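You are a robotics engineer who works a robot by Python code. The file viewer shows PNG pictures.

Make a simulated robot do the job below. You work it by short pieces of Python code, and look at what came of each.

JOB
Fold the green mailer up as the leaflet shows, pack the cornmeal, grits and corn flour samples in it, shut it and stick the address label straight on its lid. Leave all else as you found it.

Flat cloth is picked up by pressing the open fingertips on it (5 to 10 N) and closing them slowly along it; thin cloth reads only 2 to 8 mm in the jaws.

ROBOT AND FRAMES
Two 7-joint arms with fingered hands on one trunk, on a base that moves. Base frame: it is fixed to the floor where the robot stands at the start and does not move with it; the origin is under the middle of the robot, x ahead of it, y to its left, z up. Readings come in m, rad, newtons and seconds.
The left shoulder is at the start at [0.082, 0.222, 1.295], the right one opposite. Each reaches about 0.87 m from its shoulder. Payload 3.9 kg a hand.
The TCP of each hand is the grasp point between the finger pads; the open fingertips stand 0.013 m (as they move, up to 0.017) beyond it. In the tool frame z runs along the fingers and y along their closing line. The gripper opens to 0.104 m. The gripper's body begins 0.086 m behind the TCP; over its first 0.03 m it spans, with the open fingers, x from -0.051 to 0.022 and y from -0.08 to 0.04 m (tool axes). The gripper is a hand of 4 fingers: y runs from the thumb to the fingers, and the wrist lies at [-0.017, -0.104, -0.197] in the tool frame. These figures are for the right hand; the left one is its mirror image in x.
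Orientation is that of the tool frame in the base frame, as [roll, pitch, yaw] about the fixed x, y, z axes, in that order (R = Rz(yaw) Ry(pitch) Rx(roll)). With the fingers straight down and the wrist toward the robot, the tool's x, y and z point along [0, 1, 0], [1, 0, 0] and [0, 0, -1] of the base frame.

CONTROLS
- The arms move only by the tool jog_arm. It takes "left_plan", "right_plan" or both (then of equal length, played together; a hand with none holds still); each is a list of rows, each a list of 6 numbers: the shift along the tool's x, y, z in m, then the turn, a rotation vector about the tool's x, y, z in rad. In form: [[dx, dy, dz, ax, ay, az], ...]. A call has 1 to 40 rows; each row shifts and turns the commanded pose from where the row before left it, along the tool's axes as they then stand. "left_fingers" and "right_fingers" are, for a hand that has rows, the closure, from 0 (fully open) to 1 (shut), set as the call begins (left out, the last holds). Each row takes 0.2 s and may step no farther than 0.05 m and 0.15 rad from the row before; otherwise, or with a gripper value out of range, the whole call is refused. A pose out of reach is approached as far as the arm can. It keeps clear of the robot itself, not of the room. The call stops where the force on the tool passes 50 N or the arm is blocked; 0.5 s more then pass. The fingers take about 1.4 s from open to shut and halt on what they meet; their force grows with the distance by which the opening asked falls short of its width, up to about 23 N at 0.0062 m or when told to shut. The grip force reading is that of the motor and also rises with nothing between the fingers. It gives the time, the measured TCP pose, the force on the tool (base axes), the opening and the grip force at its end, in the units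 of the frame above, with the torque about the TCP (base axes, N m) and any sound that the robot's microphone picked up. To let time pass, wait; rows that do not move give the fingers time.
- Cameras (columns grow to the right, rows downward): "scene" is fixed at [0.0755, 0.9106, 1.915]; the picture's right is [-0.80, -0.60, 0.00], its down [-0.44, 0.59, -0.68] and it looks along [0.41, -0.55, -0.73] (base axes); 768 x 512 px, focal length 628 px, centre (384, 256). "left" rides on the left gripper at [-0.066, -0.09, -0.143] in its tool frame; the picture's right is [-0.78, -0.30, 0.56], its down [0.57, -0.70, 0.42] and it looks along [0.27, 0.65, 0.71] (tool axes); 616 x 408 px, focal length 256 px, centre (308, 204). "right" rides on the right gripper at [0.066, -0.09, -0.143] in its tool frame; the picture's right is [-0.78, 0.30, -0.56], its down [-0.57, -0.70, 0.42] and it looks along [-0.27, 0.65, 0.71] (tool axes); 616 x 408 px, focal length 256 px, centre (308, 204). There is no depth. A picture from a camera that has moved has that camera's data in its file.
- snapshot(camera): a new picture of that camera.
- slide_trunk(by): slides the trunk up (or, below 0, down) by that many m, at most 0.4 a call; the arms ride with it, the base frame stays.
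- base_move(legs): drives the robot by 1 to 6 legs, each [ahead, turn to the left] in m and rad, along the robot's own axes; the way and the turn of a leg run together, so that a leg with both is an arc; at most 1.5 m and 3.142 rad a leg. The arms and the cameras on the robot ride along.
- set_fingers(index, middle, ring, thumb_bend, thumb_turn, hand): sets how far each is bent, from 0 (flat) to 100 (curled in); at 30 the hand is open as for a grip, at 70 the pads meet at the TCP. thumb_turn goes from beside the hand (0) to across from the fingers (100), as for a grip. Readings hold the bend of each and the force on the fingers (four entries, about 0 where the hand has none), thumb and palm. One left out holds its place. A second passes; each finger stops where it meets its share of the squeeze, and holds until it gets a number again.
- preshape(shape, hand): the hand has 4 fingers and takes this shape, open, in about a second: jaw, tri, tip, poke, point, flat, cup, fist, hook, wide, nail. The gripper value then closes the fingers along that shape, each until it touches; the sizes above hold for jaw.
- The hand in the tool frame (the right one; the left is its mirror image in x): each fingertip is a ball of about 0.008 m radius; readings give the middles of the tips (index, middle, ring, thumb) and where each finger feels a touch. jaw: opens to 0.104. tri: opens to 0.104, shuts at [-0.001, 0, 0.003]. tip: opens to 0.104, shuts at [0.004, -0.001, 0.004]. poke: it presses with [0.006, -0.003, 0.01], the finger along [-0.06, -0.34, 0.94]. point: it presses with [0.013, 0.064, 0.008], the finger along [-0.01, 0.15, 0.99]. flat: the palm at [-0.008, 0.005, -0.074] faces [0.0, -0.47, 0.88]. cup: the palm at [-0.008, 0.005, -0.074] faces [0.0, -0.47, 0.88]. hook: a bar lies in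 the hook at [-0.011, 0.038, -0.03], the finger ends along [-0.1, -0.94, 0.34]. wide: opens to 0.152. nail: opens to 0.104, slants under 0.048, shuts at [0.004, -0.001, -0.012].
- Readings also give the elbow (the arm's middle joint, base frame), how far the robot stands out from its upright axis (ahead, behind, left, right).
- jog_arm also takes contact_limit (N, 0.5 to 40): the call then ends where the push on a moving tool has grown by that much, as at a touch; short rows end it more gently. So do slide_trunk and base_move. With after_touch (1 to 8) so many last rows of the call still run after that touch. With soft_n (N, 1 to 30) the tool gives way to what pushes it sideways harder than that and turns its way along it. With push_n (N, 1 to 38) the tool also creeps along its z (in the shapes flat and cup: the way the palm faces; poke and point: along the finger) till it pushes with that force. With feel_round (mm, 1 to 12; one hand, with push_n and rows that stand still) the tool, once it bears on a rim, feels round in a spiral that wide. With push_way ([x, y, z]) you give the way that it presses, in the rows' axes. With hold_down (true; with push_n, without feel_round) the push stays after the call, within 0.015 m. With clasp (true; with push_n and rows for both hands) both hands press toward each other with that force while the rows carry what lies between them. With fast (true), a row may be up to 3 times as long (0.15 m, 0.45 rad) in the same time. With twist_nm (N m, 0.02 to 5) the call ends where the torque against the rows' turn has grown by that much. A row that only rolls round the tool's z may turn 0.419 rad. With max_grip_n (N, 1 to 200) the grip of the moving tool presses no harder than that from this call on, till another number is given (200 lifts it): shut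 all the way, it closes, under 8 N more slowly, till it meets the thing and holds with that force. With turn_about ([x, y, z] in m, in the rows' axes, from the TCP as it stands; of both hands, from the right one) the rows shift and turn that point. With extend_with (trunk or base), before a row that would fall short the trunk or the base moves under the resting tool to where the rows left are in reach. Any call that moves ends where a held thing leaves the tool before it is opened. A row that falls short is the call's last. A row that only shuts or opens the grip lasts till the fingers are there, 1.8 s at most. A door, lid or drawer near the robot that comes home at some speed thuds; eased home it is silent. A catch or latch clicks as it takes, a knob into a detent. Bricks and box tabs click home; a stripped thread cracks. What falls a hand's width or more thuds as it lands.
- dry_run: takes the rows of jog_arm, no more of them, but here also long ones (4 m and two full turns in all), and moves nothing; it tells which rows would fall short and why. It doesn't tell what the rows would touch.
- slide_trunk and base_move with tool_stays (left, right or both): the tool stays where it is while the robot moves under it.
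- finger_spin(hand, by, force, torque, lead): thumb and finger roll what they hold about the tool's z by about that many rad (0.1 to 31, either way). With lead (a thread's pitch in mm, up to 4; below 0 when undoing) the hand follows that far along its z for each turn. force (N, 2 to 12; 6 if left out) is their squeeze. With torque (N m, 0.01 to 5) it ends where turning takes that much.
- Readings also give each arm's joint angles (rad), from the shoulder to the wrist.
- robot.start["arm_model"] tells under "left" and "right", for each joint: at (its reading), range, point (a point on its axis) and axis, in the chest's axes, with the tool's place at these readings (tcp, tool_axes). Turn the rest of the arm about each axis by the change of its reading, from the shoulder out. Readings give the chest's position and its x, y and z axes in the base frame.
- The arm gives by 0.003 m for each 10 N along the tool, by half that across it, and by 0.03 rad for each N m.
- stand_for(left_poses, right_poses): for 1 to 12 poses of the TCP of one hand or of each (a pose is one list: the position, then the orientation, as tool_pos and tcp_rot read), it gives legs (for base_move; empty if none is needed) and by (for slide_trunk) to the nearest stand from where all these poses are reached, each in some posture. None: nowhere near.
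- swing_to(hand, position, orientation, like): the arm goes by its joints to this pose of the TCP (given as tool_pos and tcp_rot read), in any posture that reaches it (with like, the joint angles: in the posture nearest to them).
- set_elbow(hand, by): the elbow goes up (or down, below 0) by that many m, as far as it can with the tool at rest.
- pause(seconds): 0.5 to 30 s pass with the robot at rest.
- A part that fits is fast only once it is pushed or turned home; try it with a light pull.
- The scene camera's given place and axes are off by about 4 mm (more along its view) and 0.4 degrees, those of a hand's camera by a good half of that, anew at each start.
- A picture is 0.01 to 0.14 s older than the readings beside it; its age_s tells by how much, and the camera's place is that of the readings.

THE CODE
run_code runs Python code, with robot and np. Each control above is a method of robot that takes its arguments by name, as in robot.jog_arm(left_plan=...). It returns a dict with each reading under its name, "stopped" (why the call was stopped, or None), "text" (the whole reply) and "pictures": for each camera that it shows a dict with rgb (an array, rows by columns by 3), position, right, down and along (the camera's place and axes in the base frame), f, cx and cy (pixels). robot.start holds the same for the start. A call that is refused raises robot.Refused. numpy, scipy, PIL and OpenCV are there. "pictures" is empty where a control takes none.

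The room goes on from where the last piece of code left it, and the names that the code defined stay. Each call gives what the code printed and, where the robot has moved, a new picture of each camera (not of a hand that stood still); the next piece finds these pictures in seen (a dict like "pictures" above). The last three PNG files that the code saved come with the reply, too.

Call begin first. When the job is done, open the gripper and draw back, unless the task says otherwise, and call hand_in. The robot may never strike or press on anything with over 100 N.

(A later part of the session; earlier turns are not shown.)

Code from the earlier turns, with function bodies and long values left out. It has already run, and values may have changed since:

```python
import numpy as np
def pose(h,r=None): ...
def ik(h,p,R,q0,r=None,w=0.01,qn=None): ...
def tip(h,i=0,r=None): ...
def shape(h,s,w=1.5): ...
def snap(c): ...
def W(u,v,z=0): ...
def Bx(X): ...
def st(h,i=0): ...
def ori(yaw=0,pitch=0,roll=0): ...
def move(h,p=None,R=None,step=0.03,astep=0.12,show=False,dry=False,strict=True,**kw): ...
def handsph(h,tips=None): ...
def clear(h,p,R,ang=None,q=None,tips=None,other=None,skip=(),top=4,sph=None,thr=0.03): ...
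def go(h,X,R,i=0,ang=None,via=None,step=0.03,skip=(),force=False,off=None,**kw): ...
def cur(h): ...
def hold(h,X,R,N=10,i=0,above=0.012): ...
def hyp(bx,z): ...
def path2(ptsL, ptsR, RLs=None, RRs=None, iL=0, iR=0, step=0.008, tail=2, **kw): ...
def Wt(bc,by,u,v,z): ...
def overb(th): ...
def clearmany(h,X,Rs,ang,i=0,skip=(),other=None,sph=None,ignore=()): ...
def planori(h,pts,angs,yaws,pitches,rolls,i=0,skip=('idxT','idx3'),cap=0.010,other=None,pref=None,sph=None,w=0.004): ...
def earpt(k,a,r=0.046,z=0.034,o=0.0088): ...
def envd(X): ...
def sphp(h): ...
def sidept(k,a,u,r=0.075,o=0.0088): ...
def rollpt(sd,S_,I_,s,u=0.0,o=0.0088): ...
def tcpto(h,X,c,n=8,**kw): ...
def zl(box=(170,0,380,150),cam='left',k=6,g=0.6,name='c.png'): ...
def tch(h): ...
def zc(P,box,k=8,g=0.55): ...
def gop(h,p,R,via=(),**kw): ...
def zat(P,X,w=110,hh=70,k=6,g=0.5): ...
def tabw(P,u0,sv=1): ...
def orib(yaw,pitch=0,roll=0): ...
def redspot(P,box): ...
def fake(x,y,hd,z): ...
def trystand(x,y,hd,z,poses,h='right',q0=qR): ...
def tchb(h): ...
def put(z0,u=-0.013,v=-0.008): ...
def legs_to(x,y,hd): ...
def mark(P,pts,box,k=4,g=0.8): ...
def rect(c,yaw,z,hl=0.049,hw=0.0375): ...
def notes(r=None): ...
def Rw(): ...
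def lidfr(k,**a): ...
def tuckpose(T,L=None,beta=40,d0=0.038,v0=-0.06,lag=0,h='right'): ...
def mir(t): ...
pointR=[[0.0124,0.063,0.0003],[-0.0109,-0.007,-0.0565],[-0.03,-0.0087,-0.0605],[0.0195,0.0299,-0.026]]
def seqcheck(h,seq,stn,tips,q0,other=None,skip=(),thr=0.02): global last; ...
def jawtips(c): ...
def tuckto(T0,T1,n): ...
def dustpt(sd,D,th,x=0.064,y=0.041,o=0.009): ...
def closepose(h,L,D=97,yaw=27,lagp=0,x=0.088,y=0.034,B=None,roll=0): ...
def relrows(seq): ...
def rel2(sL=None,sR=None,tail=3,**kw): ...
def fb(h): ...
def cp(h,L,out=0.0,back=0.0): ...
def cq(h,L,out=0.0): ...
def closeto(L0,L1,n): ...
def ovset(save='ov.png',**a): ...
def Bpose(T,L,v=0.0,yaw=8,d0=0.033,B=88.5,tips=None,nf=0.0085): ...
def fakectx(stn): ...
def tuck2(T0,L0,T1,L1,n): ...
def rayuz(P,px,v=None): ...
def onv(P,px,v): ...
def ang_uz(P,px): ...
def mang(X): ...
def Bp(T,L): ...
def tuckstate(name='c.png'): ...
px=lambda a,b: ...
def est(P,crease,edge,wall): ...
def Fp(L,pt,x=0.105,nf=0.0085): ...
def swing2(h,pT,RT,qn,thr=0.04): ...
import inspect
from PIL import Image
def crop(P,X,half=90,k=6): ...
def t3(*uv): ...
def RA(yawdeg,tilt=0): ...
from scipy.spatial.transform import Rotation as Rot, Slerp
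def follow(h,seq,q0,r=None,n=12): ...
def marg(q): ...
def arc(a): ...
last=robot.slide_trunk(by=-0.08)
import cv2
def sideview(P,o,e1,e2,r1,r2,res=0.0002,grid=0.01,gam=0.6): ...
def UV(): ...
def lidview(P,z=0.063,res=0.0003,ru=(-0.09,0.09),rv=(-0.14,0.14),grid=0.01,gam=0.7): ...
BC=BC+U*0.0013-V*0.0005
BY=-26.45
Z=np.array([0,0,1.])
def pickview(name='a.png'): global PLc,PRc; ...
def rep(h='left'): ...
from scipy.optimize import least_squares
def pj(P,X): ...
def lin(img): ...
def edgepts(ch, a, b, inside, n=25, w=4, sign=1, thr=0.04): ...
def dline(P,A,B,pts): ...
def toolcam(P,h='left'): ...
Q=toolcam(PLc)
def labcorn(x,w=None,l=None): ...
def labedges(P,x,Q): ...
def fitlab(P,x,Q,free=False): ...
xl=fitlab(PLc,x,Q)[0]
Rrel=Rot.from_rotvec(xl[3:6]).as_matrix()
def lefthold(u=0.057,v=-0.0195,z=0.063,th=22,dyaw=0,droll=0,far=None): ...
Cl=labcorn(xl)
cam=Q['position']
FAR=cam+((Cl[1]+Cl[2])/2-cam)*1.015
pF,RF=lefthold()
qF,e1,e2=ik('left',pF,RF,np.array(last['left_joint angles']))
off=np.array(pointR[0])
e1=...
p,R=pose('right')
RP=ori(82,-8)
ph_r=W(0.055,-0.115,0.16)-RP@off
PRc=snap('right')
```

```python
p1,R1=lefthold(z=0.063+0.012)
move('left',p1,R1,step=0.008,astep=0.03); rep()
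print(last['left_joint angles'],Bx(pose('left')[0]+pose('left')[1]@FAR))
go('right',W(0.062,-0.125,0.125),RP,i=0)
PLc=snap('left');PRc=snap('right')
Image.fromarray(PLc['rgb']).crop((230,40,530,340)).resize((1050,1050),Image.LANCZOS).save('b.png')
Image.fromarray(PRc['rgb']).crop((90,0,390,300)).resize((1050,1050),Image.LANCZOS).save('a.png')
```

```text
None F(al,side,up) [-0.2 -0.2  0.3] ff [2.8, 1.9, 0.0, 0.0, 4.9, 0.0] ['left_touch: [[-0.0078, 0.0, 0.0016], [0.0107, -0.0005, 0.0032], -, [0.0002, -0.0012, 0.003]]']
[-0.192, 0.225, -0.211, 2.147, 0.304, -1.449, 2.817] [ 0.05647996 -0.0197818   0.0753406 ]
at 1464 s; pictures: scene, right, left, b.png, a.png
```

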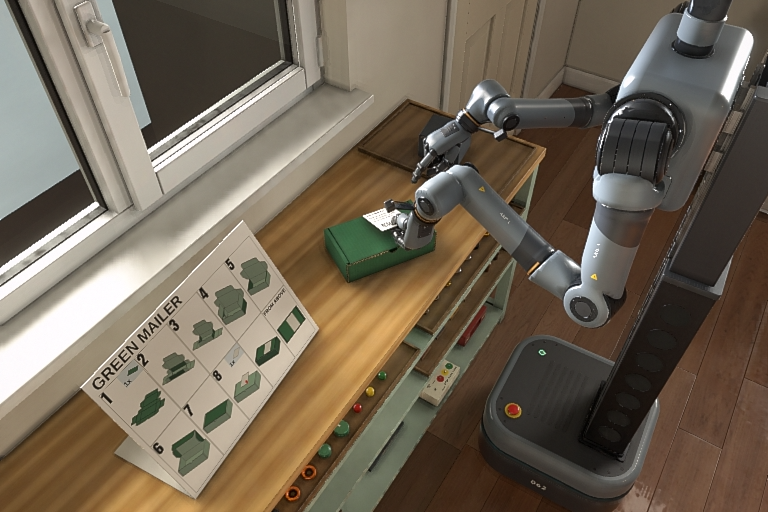

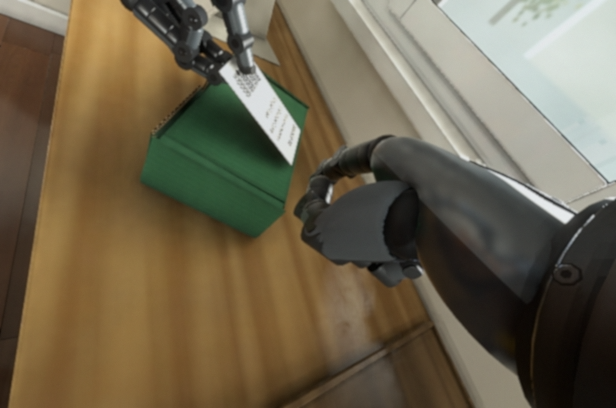

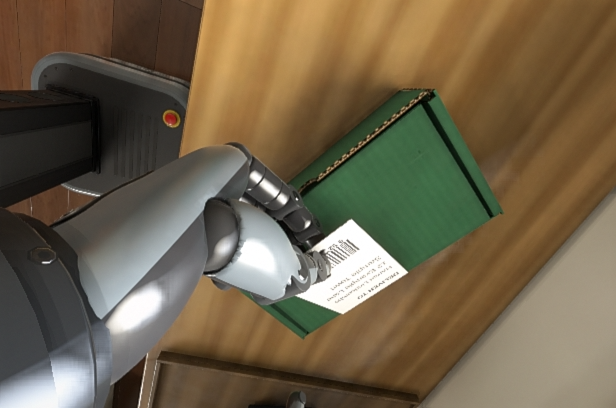

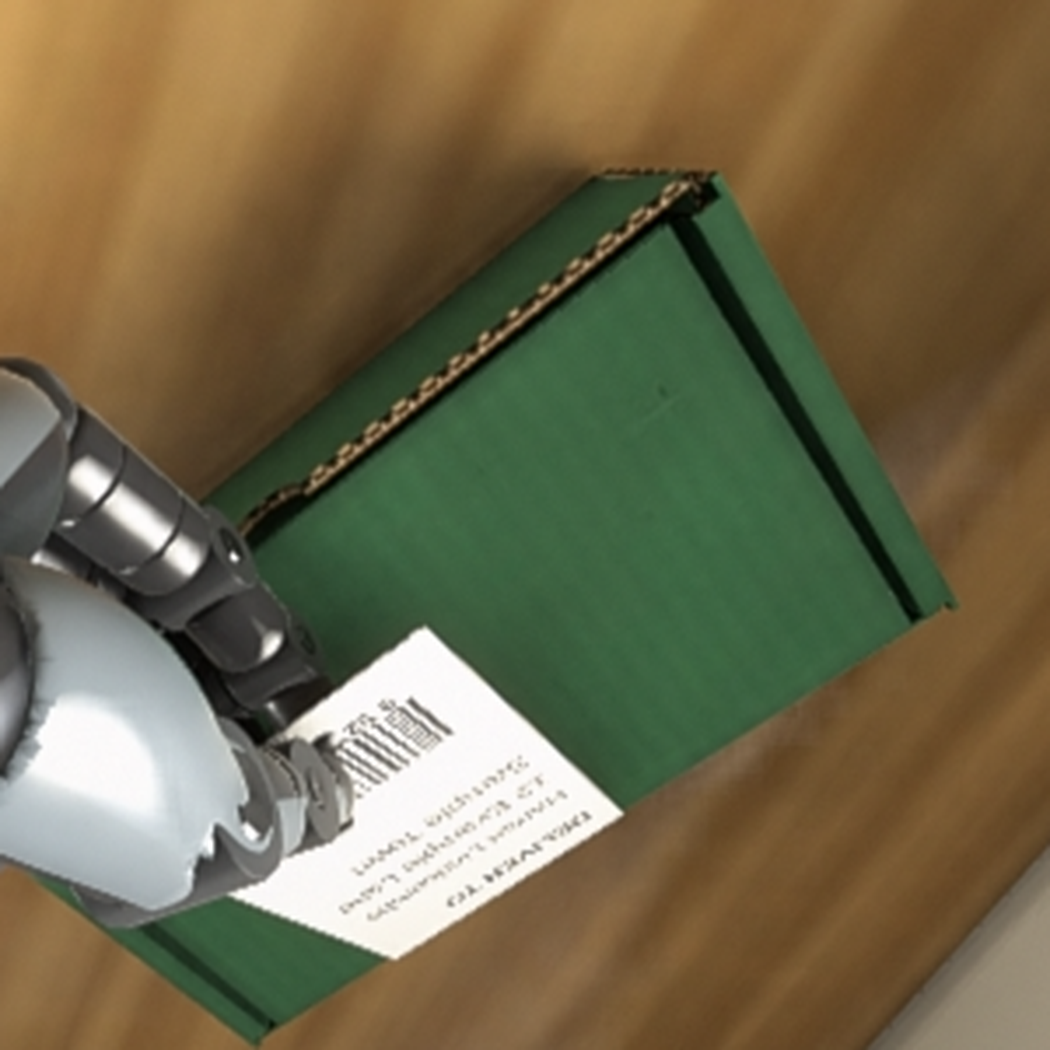

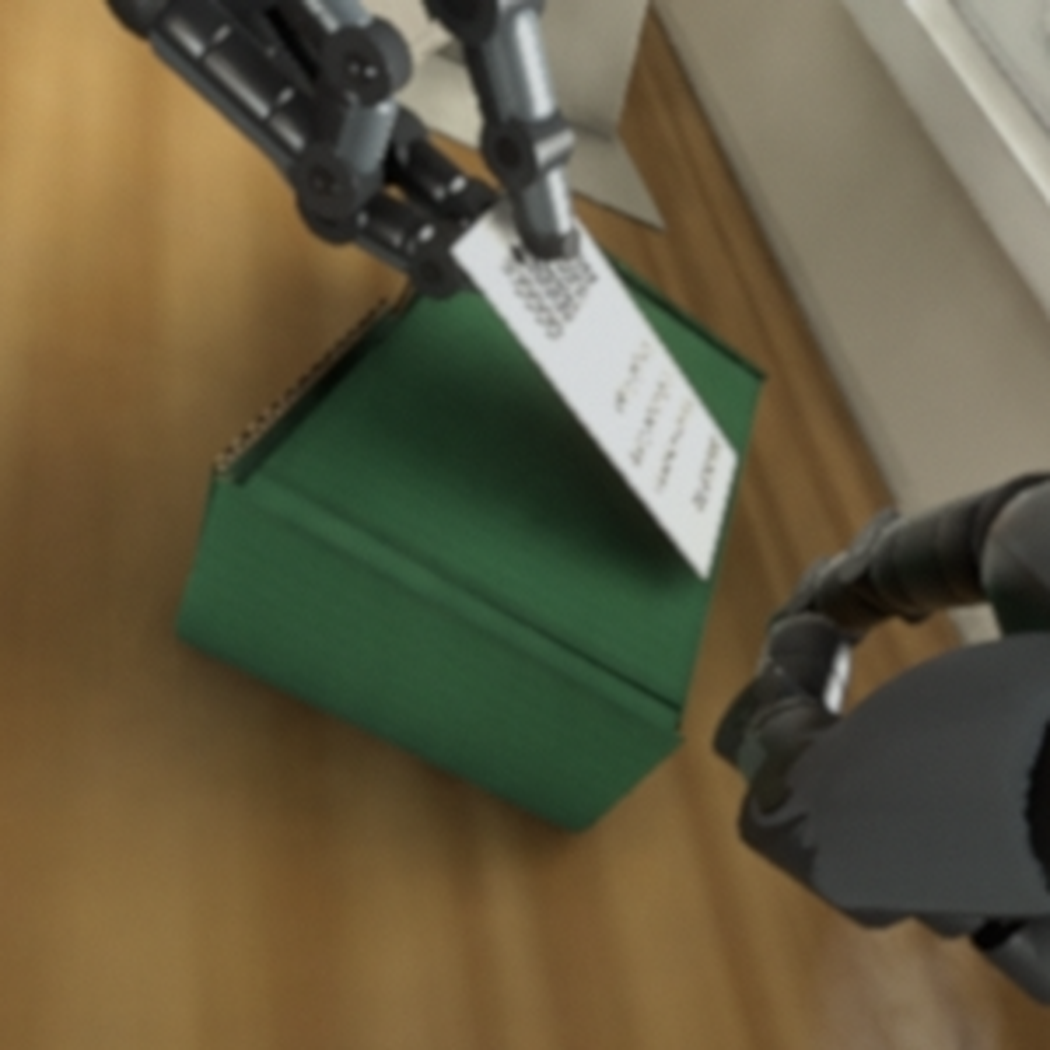

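```python
def boxcam(P):
    U,V=UV(); M=np.array([U,V,Z]); Q=dict(P)
    Q['position']=M@(np.array(P['position'])-BC)
    for k in('right','down','along'): Q[k]=M@np.array(P[k])
    return Q
def pert(Q,d):
    Q2=dict(Q); Rr=Rot.from_rotvec(d[3:6]).as_matrix(); Q2['position']=Q['position']+d[:3]
    for k in('right','down','along'): Q2[k]=Rr@Q[k]
    return Q2
ZL=0.0625
def lidc(a,b): return np.array([(-a,b,ZL),(a,b,ZL),(a,-b,ZL),(-a,-b,ZL)])   # FL,RL,RR,FR
def labc(y,w,l):
    # y: far-edge centre (u,v,z), yaw, tilt, roll ; corners: nearL, farL, farR, nearR
    Rr=Rot.from_euler('ZYX',y[3:6]).as_matrix()
    return np.array([y[:3]+Rr@np.array(c) for c in [(-l,w/2,0),(0,w/2,0),(0,-w/2,0),(-l,-w/2,0)]])
def getE(P,Q,C,spec,w):
    cen=pj(Q,C.mean(0))[0]; out=[]; I=lin(P['rgb'])
    chs={'b':I[...,2],'g':I[...,1],'gr':I[...,1]-I[...,0]}
    for i,j,f0,f1,c in spec:
        a,b=pj(Q,np.array([C[i]+(C[j]-C[i])*f0,C[i]+(C[j]-C[i])*f1]))
        pts=edgepts(chs[c],a,b,cen,n=max(3,int(np.linalg.norm(b-a)/2)),w=w,thr=0.02)
        if len(pts): out.append((i,j,pts))
    return out
SP={'left':([(0,1,.05,.95,'g'),(1,2,.03,.38,'gr'),(1,2,.85,.97,'gr'),(2,3,.03,.25,'g'),(0,3,.03,.42,'g')],
            [(0,1,.04,.96,'b'),(1,2,.04,.96,'b'),(2,3,.04,.5,'b'),(3,0,.72,.96,'b')]),
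    'right':([(0,1,.55,.95,'g'),(1,2,.03,.3,'gr'),(1,2,.8,.97,'gr'),(0,3,.65,.95,'g'),(2,3,.04,.4,'g')],
             [(0,1,.35,.96,'b'),(1,2,.04,.96,'b'),(2,3,.04,.96,'b'),(3,0,.04,.3,'b')])}
def joint(pics,y0,SPEC=None,flat=False,draw=True):
    SPEC=SPEC or [SP[k] for k,_ in pics]
    Qs=[boxcam(P) for _,P in pics]; n=len(pics)
    x=np.r_[y0,0.076,0.114,0.0635,0.105,np.zeros(6*n),np.zeros(n)]
    for it,w in enumerate((7,4,3,2.5)):
        ED=[]
        for k,(nm,P) in enumerate(pics):
            Q=pert(Qs[k],x[10+6*k:16+6*k])
            ED.append((getE(P,Q,lidc(x[8],x[9]),SPEC[k][0],w),getE(P,Q,labc(x[:6],x[6],x[7]),SPEC[k][1],w)))
        def r(x):
            rr=[]
            for k in range(n):
                d=x[10+6*k:16+6*k];Q=pert(Qs[k],d)
                C=lidc(x[8],x[9]); rr+=[dline(Q,C[i],C[j],p)/0.6 for i,j,p in ED[k][0]]
                C=labc(x[:6],x[6],x[7]); cen=pj(Q,C.mean(0))
                for i,j,p in ED[k][1]:
                    sg=np.sign(dline(Q,C[i],C[j],cen))[0]
                    rr.append((dline(Q,C[i],C[j],p)+sg*x[10+6*n+k])/0.6)
            rr=np.concatenate(rr); rr=np.sign(rr)*np.sqrt(2*(np.sqrt(1+rr**2)-1))
            pr=[x[10+6*k:16+6*k]/np.array([.002]*3+[.007]*3) for k in range(n)]
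            pr.append((x[10+6*n:]-0.3)/0.2); pr.append([(x[6]-.076)/.002,(x[7]-1.495*x[6])/.001,(x[8]-.0635)/.002,(x[9]-.105)/.001])
            if flat: pr.append([(x[2]-ZL-0.0005)/0.0002,x[4]/0.002,x[5]/0.002])
            return np.r_[rr,np.concatenate(pr)]
        s=least_squares(r,x,x_scale='jac'); x=s.x
    sd=np.sqrt(np.diag(np.linalg.inv(s.jac.T@s.jac)))
    print('far edge u,v,z-lid mm',np.round([x[0]*1e3,x[1]*1e3,(x[2]-ZL)*1e3],1),'yaw,tilt,roll',np.degrees(x[3:6]).round(2),'w,l',(x[6:8]*1e3).round(1),'lid',(x[8:10]*2e3).round(1))
    print(' sd',(sd[:3]*1e3).round(1),np.degrees(sd[3:6]).round(2),(sd[6:10]*1e3).round(1),'rms',round(np.sqrt(np.mean(s.fun**2)),2),'cam',[( (x[10+6*k:13+6*k]*1e3).round(1),np.degrees(x[13+6*k:16+6*k]).round(2)) for k in range(n)],x[10+6*n:].round(2))
    if draw:
        ims=[]
        for k,(nm,P) in enumerate(pics):
            Q=pert(Qs[k],x[10+6*k:16+6*k]); c=pj(Q,np.array([0,0,ZL]))[0].astype(int); x0=int(np.clip(c[0]-150,0,P['rgb'].shape[1]-300)); y0_=int(np.clip(c[1]-150,0,P['rgb'].shape[0]-300))
            im=cv2.resize(P['rgb'][y0_:y0_+300,x0:x0+300],None,fx=2.6,fy=2.6,interpolation=cv2.INTER_CUBIC); f=lambda p:tuple(((p-[x0,y0_]+0.5)*2.6-0.5).round().astype(int))
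            for E_ in ED[k]:
                for i,j,pts in E_:
                    for p in pts: cv2.circle(im,f(p),1,(255,0,0),-1)
            for C in (lidc(x[8],x[9]),labc(x[:6],x[6],x[7])):
                for p in pj(Q,C): cv2.circle(im,f(p),3,(0,255,255),1)
            ims.append(im)
        Image.fromarray(np.hstack(ims[:2])).save('j.png')
    return x
y0=np.array([0.057,-0.0195,0.075,0,np.radians(22),0])
xj=joint([('left',PLc),('right',PRc)],y0)
```

```text
far edge u,v,z-lid mm [ 56.8 -18.3   9.4] yaw,tilt,roll [-0.68 23.3  -0.26] w,l [ 76.2 116.6] lid [129.6 208.6]
 sd [0.4 0.2 0.3] [0.19 0.23 0.22] [0.5 0.7 0.3 0.5] rms 0.48 cam [(array([ 4.8,  3.4, -4.1]), array([-0.33,  0.75, -0.41])), (array([0.6, 0.2, 7.8]), array([-0.87,  1.27, -0.47]))] [-0.05  0.63]
at 1464 s; pictures: j.png
```

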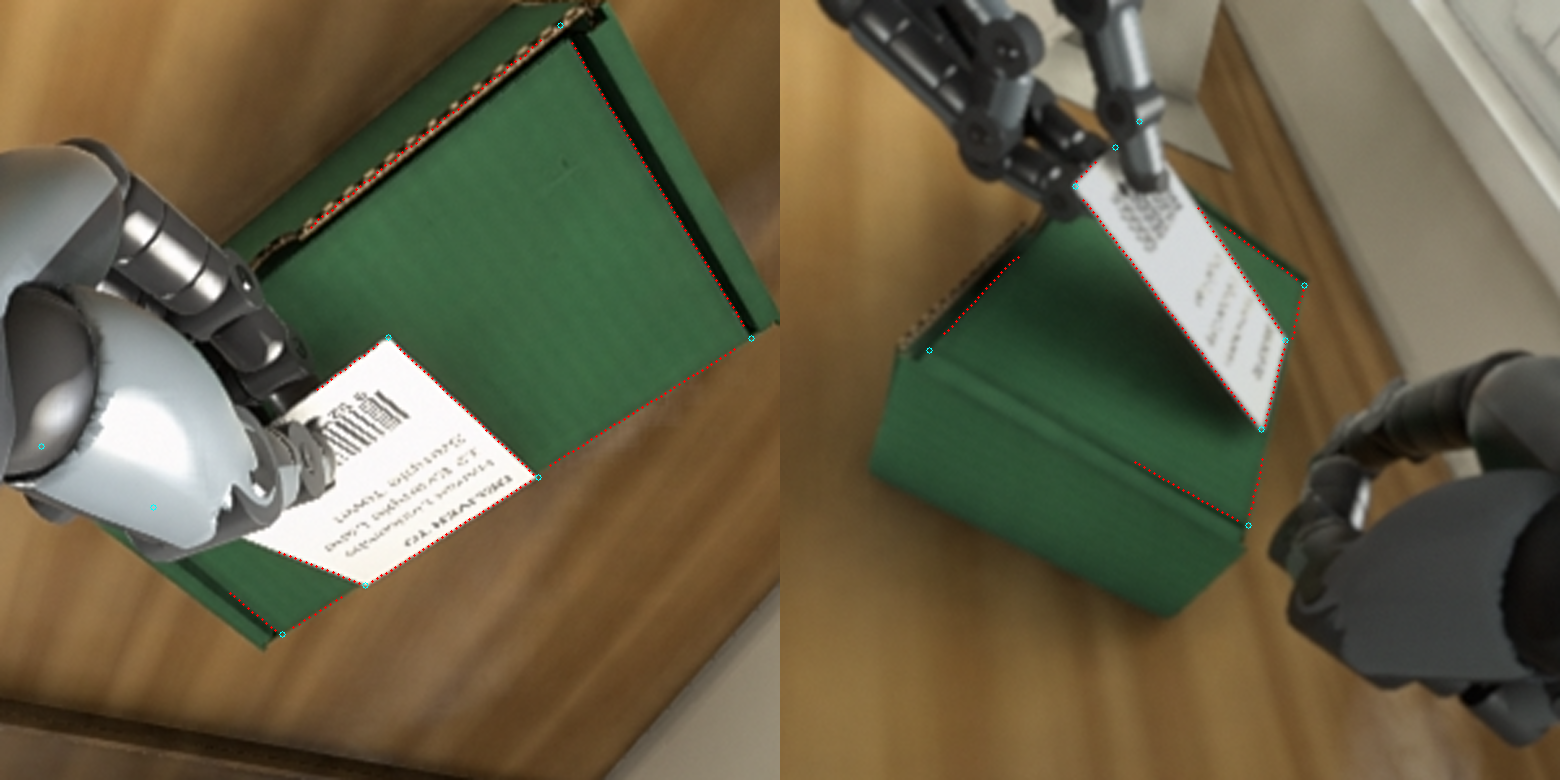

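```python
def getE(P,Q,C,spec,w):
    cen=pj(Q,C.mean(0))[0]; out=[]; I=lin(P['rgb'])
    chs={'b':I[...,2],'g':I[...,1],'gr':I[...,1]-I[...,0],'gc':I[...,1]*(cv2.GaussianBlur(I[...,1]-I[...,0],(0,0),0.7)>0.0)}
    for i,j,f0,f1,c in spec:
        a,b=pj(Q,np.array([C[i]+(C[j]-C[i])*f0,C[i]+(C[j]-C[i])*f1]))
        pts=edgepts(chs[c],a,b,cen,n=max(3,int(np.linalg.norm(b-a)/2)),w=w,thr=0.02)
        if len(pts): out.append((i,j,pts))
    return out
SP['left'][0][-1]=(0,3,.03,.42,'gc')
xj=joint([('left',PLc),('right',PRc)],y0)
```

```text
far edge u,v,z-lid mm [ 55.9 -18.7   9. ] yaw,tilt,roll [-0.38 22.69 -0.22] w,l [ 77.  115.6] lid [127.1 210.5]
 sd [0.4 0.2 0.3] [0.19 0.23 0.22] [0.5 0.7 0.3 0.5] rms 0.3 cam [(array([ 1.9,  3.3, -1.9]), array([-0.26,  0.82, -0.32])), (array([0.2, 0.2, 2. ]), array([-0.23,  0.78, -0.17]))] [0.08 0.61]
at 1464 s; pictures: j.png
```

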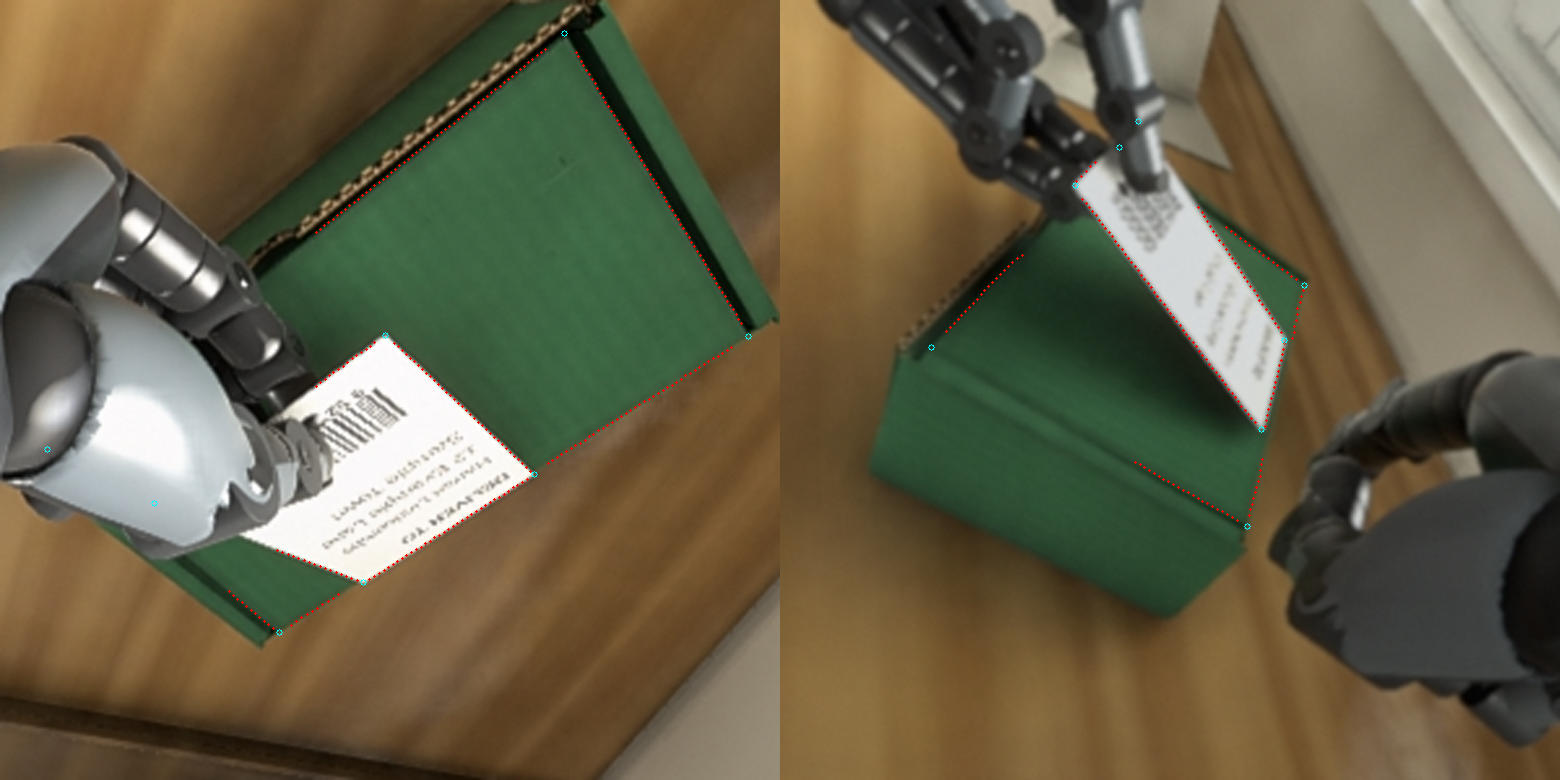

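```python
def allpics():
    out=[];seen_=set()
    def rec(n,o,d=0):
        if isinstance(o,dict) and 'rgb' in o and 'position' in o:
            if id(o['rgb']) not in seen_: seen_.add(id(o['rgb'])); out.append((n,o))
        elif d<2 and isinstance(o,dict):
            for k,v in list(o.items())[:400]: rec(f'{n}[{k}]',v,d+1)
        elif d<2 and isinstance(o,(list,tuple)):
            for k,v in enumerate(o[:400]): rec(f'{n}[{k}]',v,d+1)
    for n,o in list(globals().items()):
        if not n.startswith('__'): rec(n,o)
    return out
AP=allpics(); print(len(AP))
Xl=np.array([0.70,0.385,0.85]); cand=[]
for n,P in AP:
    d=Xl-np.array(P['position']); z=d@np.array(P['along'])
    if z<=0: continue
    u,v=pj(P,Xl)[0]
    if 20<u<P['rgb'].shape[1]-20 and 20<v<P['rgb'].shape[0]-20: cand.append((np.linalg.norm(d)/P['f'],n,P,u,v))
cand.sort(key=lambda a:a[0])
for c in cand[:8]: print(round(c[0]*1e3,2),c[1],round(c[3]),round(c[4]))
for i,c in enumerate(cand[:2]): Image.fromarray(c[2]['rgb']).resize((1540,1020),Image.LANCZOS).save(f'l{i}.png')
```

```text
47
1.57 cal[left][1] 189 271
1.66 cal[left][0] 196 258
1.78 P2 365 41
1.89 S[2] 397 25
2.02 cal[left][4] 237 197
2.14 PICS[scene] 293 324
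2.14 TP[3] 293 324
2.14 seen[scene] 295 325
at 1464 s; pictures: l0.png, l1.png
```

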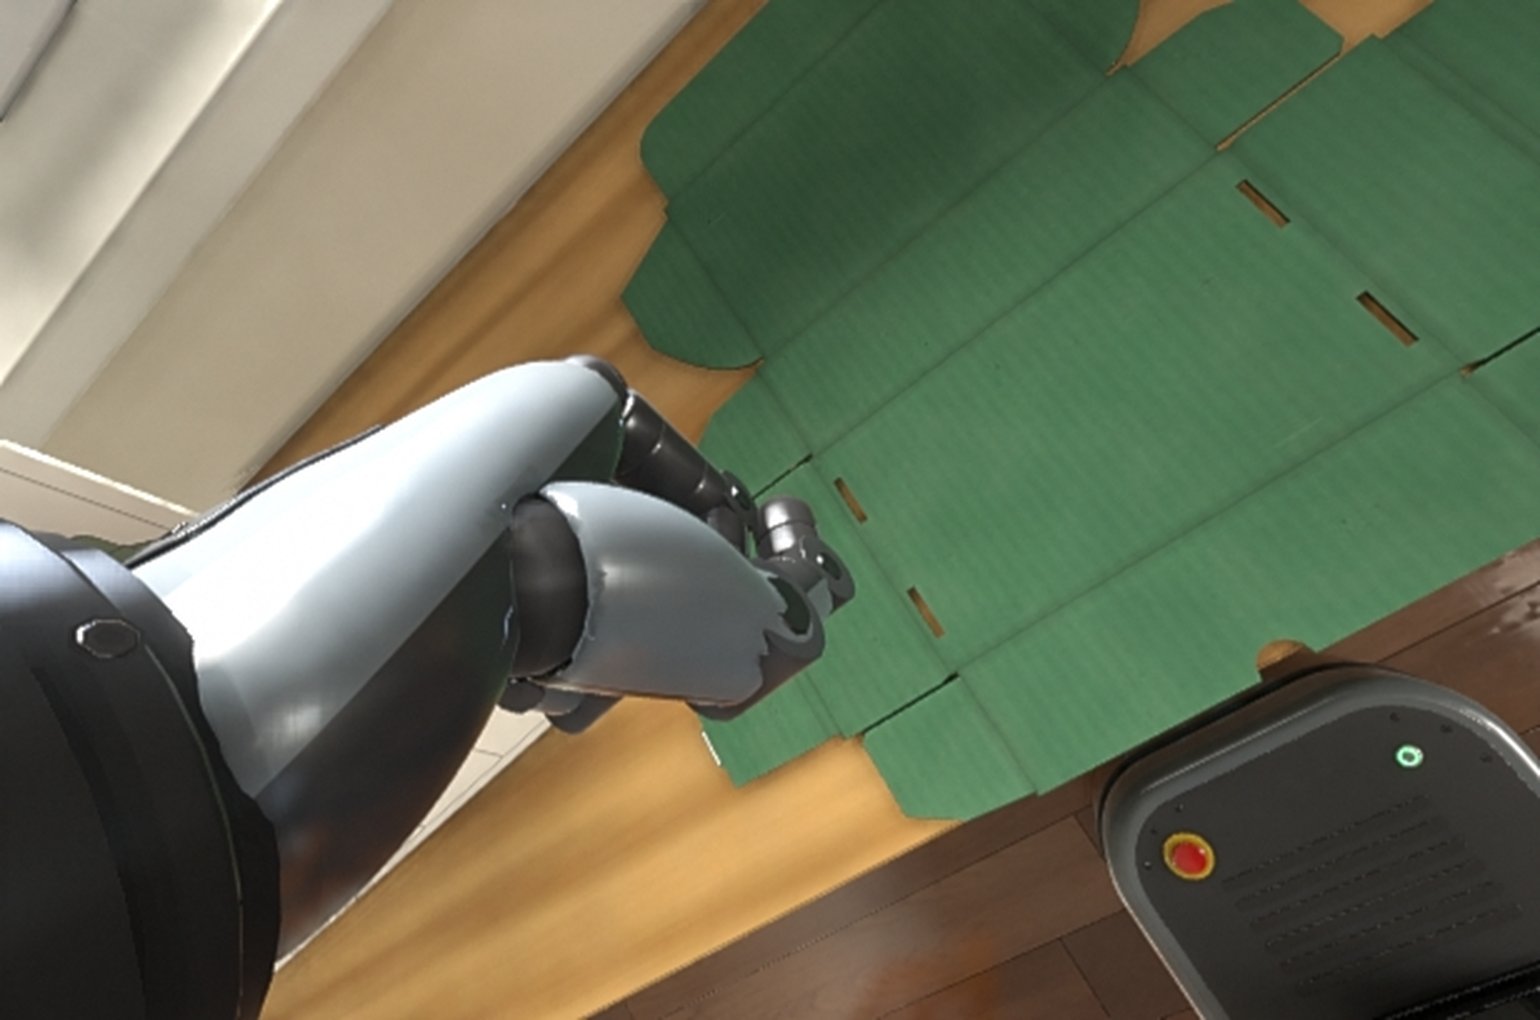

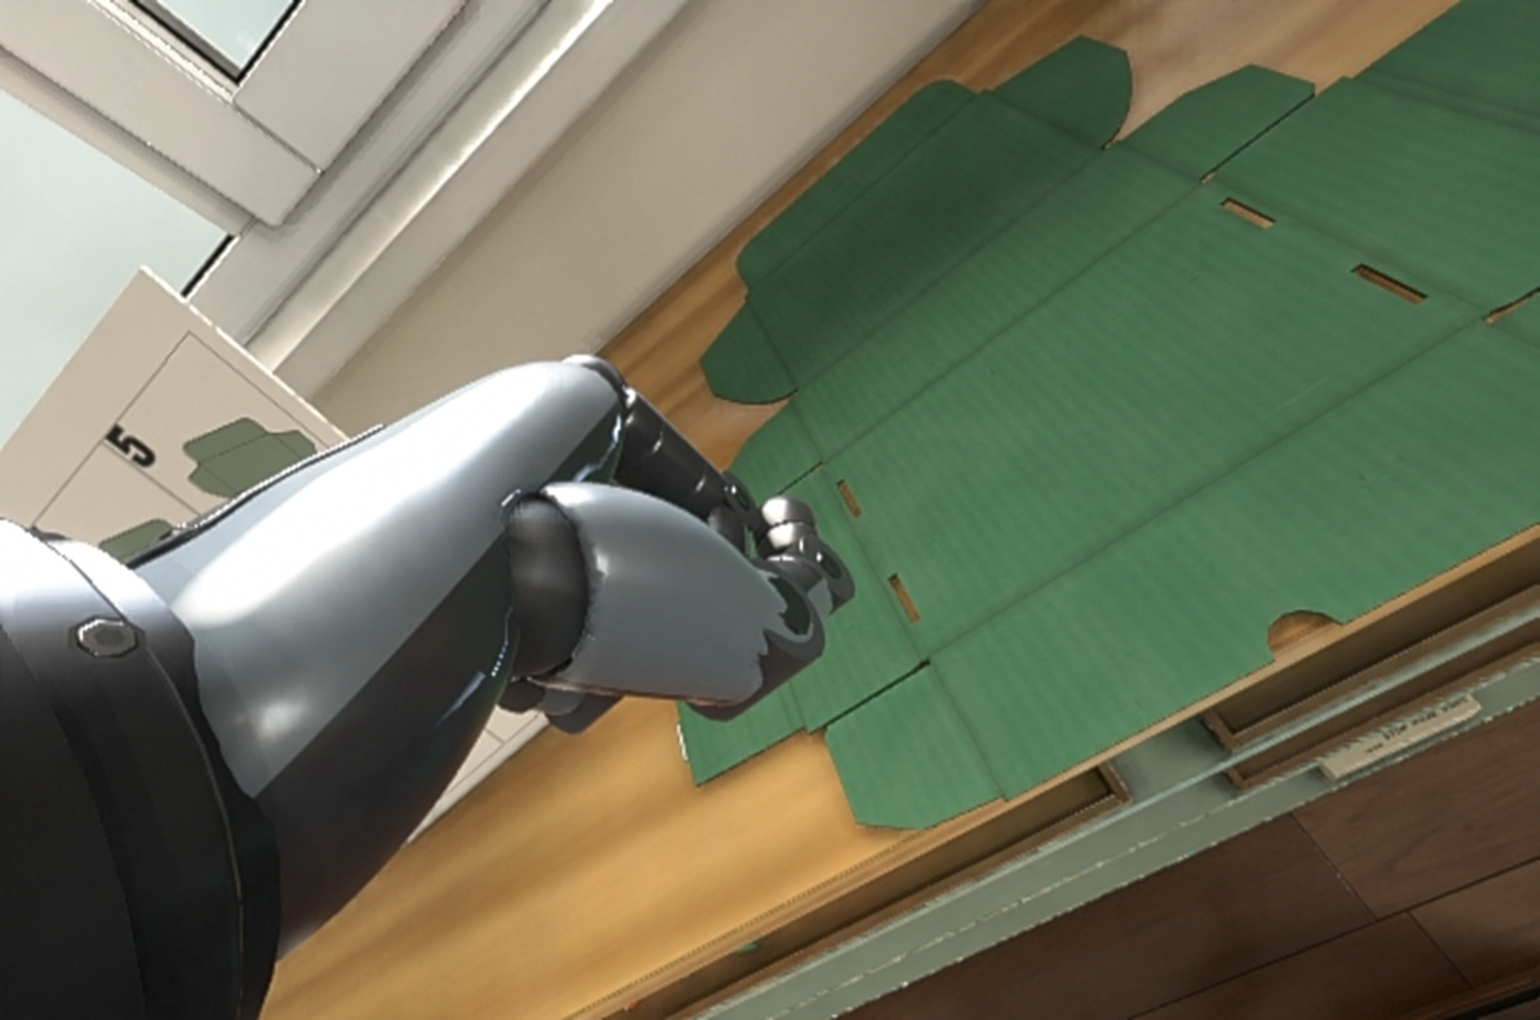

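```python
import os
print([f for f in os.listdir('.') if f.endswith('.png')][:80])
sc=[P['rgb'].astype(float) for n,P in AP if P['rgb'].shape[1]==768]
print(len(sc))
med=np.median(np.array(sc),0).astype('u1')
src=np.array([(81,387),(243,220),(318.5,330),(196,498)],'f4')-0.5
Wd,Hd=2100,1480
H=cv2.getPerspectiveTransform(src,np.array([(0,0),(Wd,0),(Wd,Hd),(0,Hd)],'f4'))
im=cv2.warpPerspective(med,H,(Wd,Hd),flags=cv2.INTER_LANCZOS4)
Image.fromarray(im[800:1480,780:2100]).save('l0.png')
```

```text
['l1.png', 'a1.png', 'j.png', 'a2.png', 'a.png', 'c.png', 's.png', 'd.png', 'l0.png', 'a0.png', 'ov.png', 'b.png']
6
at 1464 s; pictures: l0.png
```

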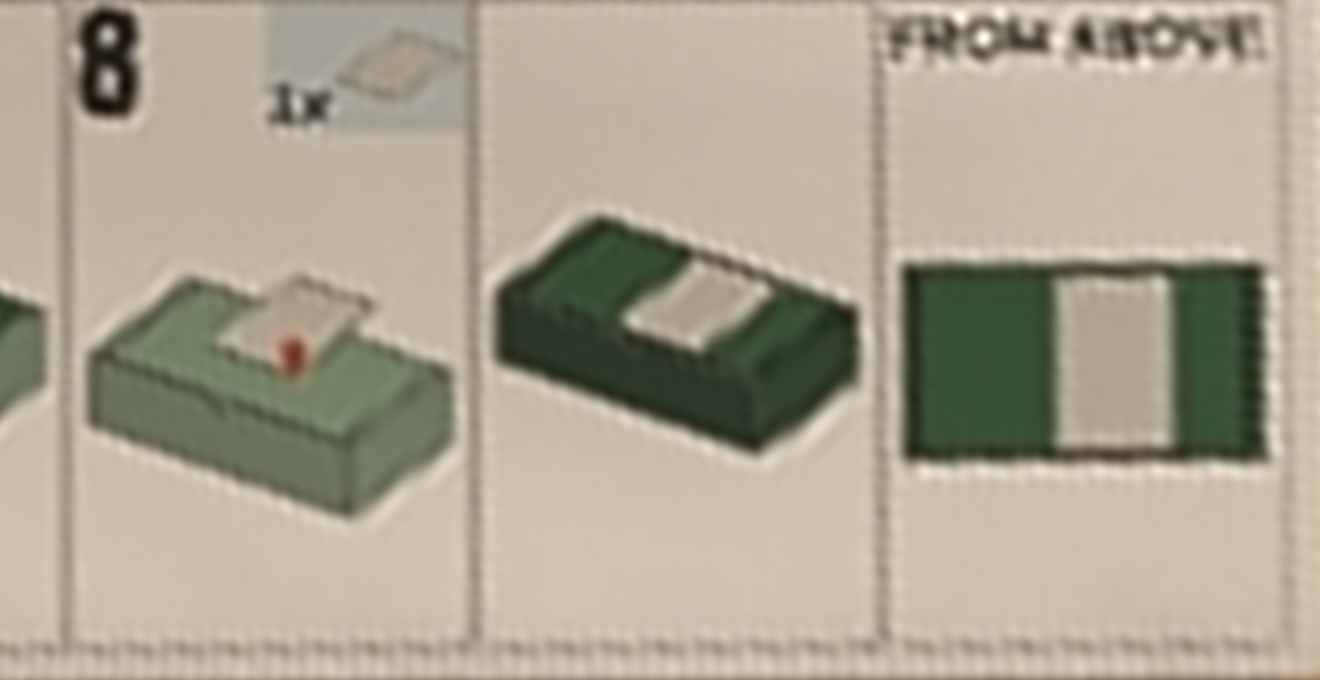

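```python
def fine(du=0,dv=0,dz=0,dyaw=0,dtilt=0,droll=0,n=3,h='left',**kw):
    global last
    U,V=UV(); p,R=pose(h)
    d=R.T@(U*du+V*dv+Z*dz); w=R.T@np.radians(Z*dyaw+V*dtilt+U*droll)
    rows=[list(np.r_[d,w]/n)]*n+[[0]*6]*2
    last=robot.jog_arm(**{h+'_plan':[[float(a) for a in r] for r in rows]},turn_about=[float(a) for a in FAR],**kw)
    return last['stopped']
print(fine(0.0013,-0.0005,-0.006,0.38,0,0.2,n=4)); rep()
PLc=snap('left');PRc=snap('right')
y0=xj[:6].copy(); y0[2]-=0.006
xj=joint([('left',PLc),('right',PRc)],y0)
```

```text
None
None F(al,side,up) [-1.4 -0.1  0.5] ff [3.0, 2.0, 0.0, 0.0, 4.8, 0.0] ['left_touch: [[-0.0081, 0.0003, 0.0021], [0.0109, -0.0012, 0.0036], -, [0.0006, -0.0011, 0.003]]']
far edge u,v,z-lid mm [ 56.1 -20.3   3.4] yaw,tilt,roll [-0.37 22.64 -0.21] w,l [ 76.9 115.6] lid [127.1 210.2]
 sd [0.4 0.2 0.3] [0.19 0.23 0.22] [0.5 0.7 0.3 0.5] rms 0.28 cam [(array([ 0.7,  2.5, -1.9]), array([-0.32,  0.84, -0.39])), (array([0.6, 0.3, 1.8]), array([-0.27,  0.8 , -0.22]))] [0.12 0.58]
at 1465 s; pictures: scene, left, j.png
```

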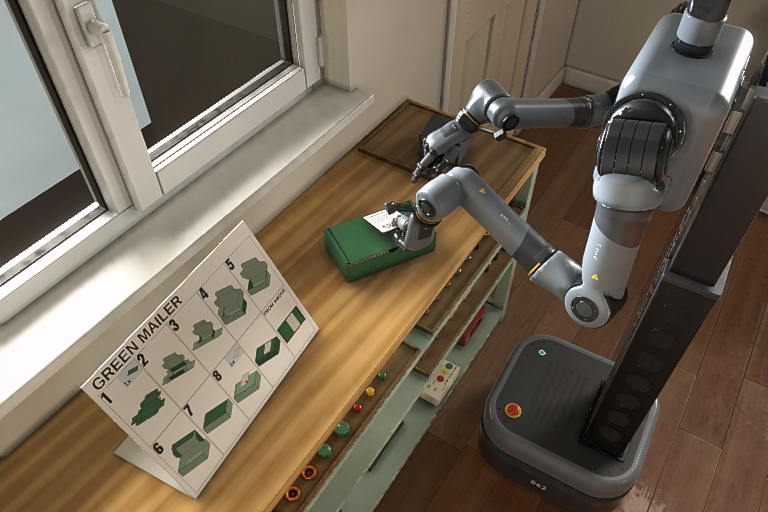

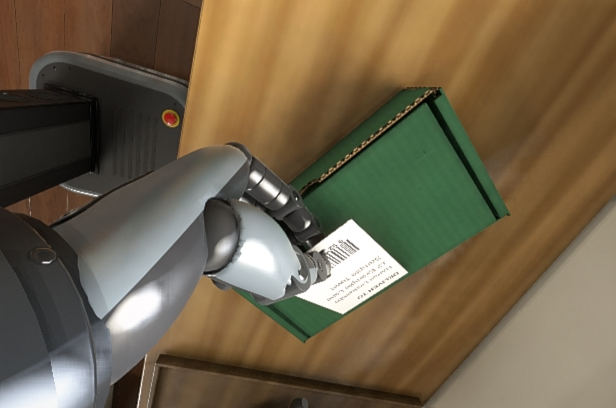

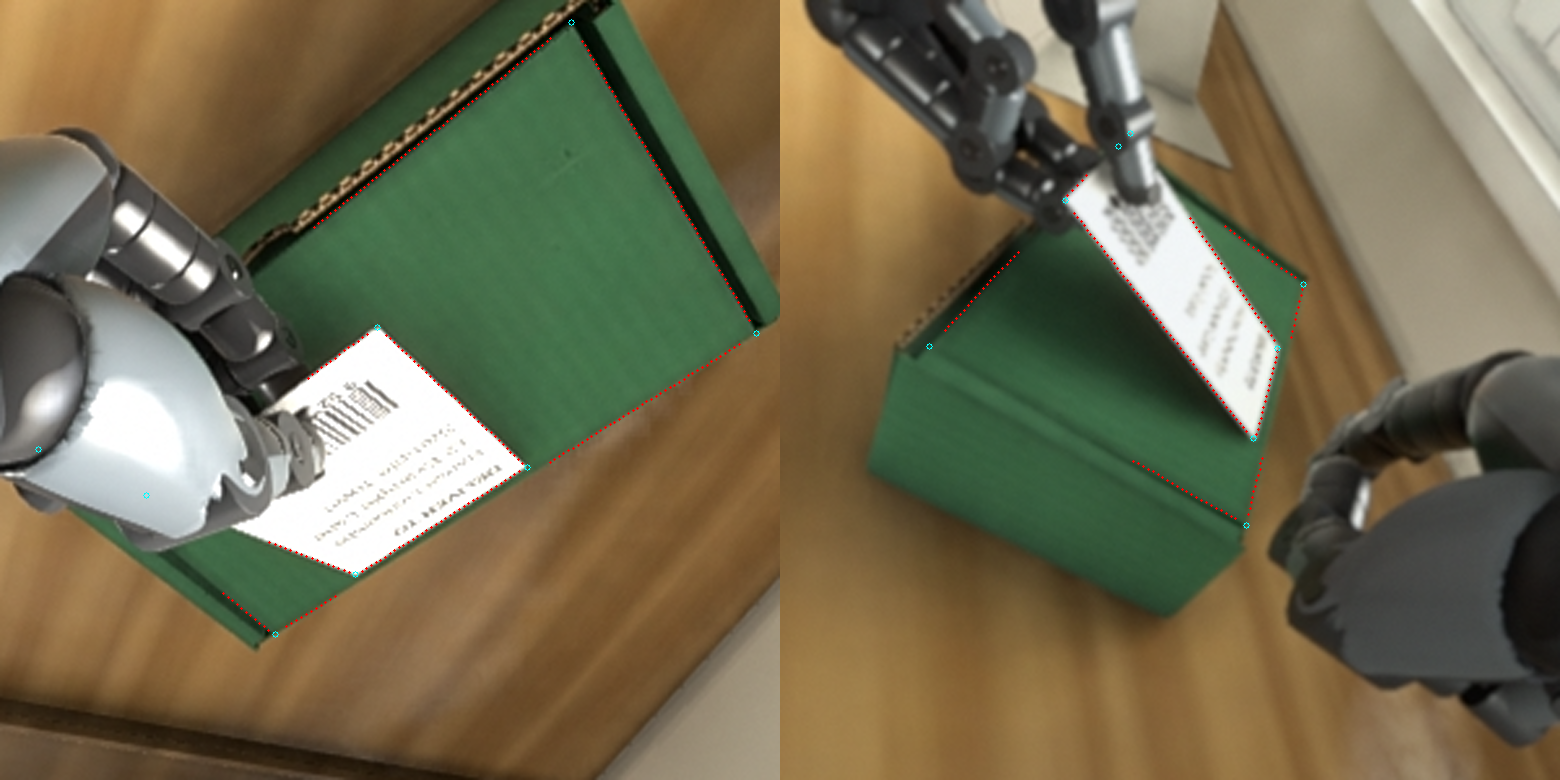

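```python
print(fine(0.0013,0.0011,-0.0012,0.45,0,0.1,n=3)); rep()
PLc=snap('left');PRc=snap('right')
y0=xj[:6].copy(); y0[2]-=0.001
xj=joint([('left',PLc),('right',PRc)],y0)
print(Bx(pose('left')[0]+pose('left')[1]@FAR))
```

```text
None
None F(al,side,up) [ 0.6 -1.1 -0.3] ff [2.8, 1.9, 0.0, 0.0, 4.8, 0.0] ['left_touch: [[-0.0085, 0.0002, 0.0009], [0.0106, -0.0017, 0.0032], -, [-0.0004, -0.0013, 0.0026]]']
far edge u,v,z-lid mm [ 57.3 -19.    1.9] yaw,tilt,roll [ 0.21 23.14  0.04] w,l [ 76.9 115.7] lid [127.1 210.2]
 sd [0.4 0.2 0.3] [0.19 0.24 0.22] [0.5 0.7 0.3 0.5] rms 0.31 cam [(array([ 2.8,  4.3, -1. ]), array([-0.33,  0.63, -0.4 ])), (array([0.4, 0.4, 2. ]), array([-0.32,  0.78, -0.28]))] [0.09 0.59]
[ 0.05874418 -0.01835394  0.06825522]
at 1466 s; pictures: scene, j.png
```

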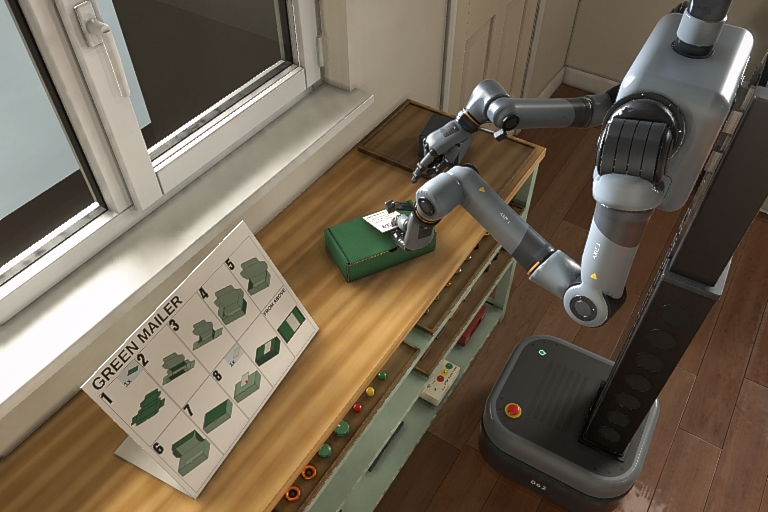

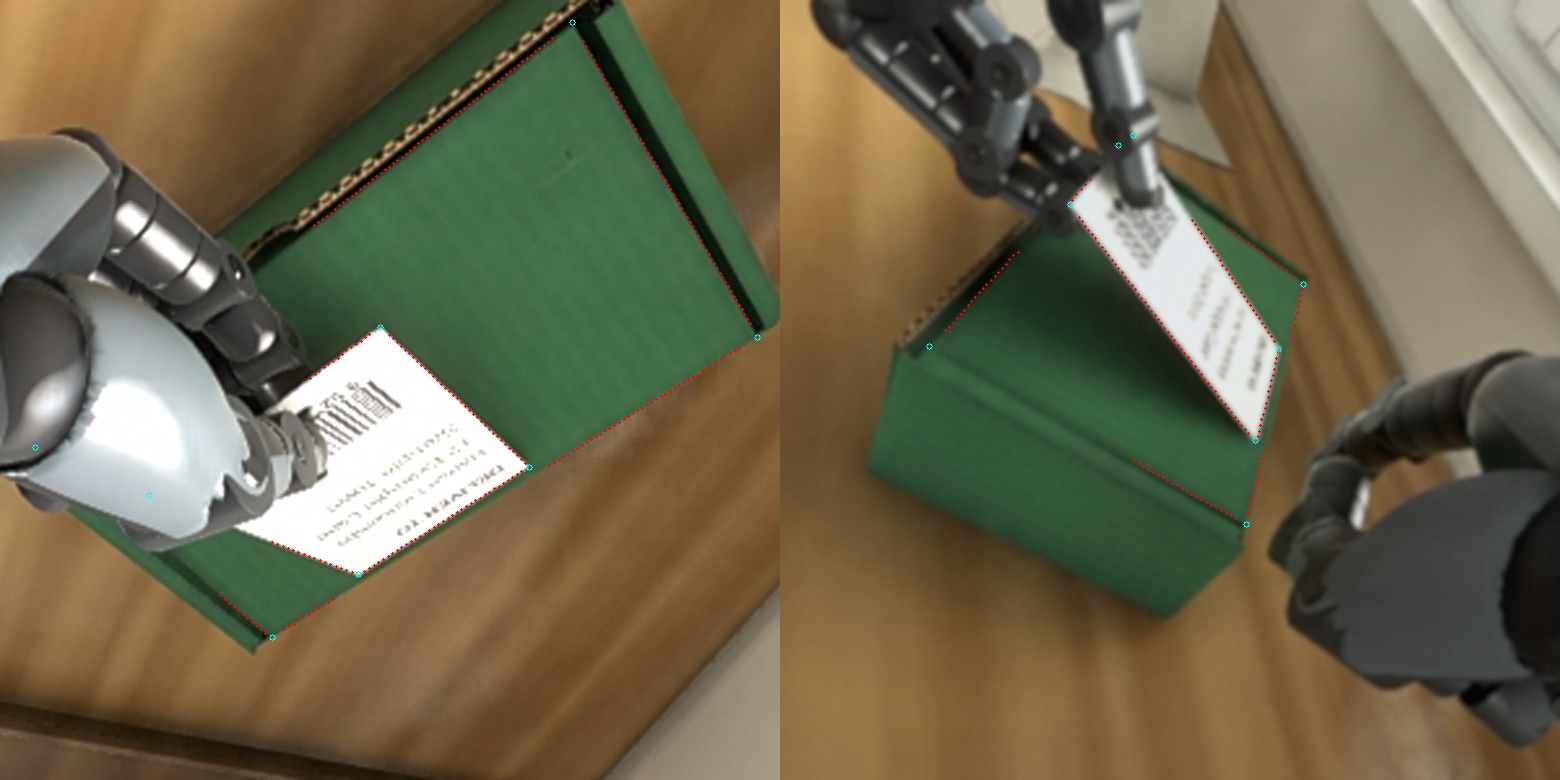

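```python
print(clear('right',W(0.051,-0.019,0.078)-RP@off,RP,other=cur('left'),sph=handsph('right',pointR)))
go('right',W(0.053,-0.019,0.112),RP,i=0,step=0.015,force=True)
go('right',W(0.052,-0.019,0.090),RP,i=0,step=0.006,force=True)
st('right',0); rep()
PLc=snap('left');PRc=snap('right')
Image.fromarray(PLc['rgb']).crop((270,180,450,360)).resize((900,900),Image.LANCZOS).save('b.png')
Image.fromarray(PRc['rgb']).crop((180,80,400,300)).resize((880,880),Image.LANCZOS).save('a.png')
```

```text
L-idxT:6 B-idxT:10
r tip [ 0.0506 -0.0196  0.0895] F [0.3, -1.0, -0.5] ff [0.1, 0.1, 0.0, 0.1, 0.0, 0.1] None
None F(al,side,up) [-0.   0.4  0.8] ff [2.9, 1.8, 0.0, 0.0, 4.8, 0.0] ['left_touch: [[-0.0073, -0.0001, 0.0022], [0.0107, -0.0008, 0.0032], -, [0.0002, -0.0012, 0.0025]]']
at 1470 s; pictures: scene, right, b.png, a.png
```

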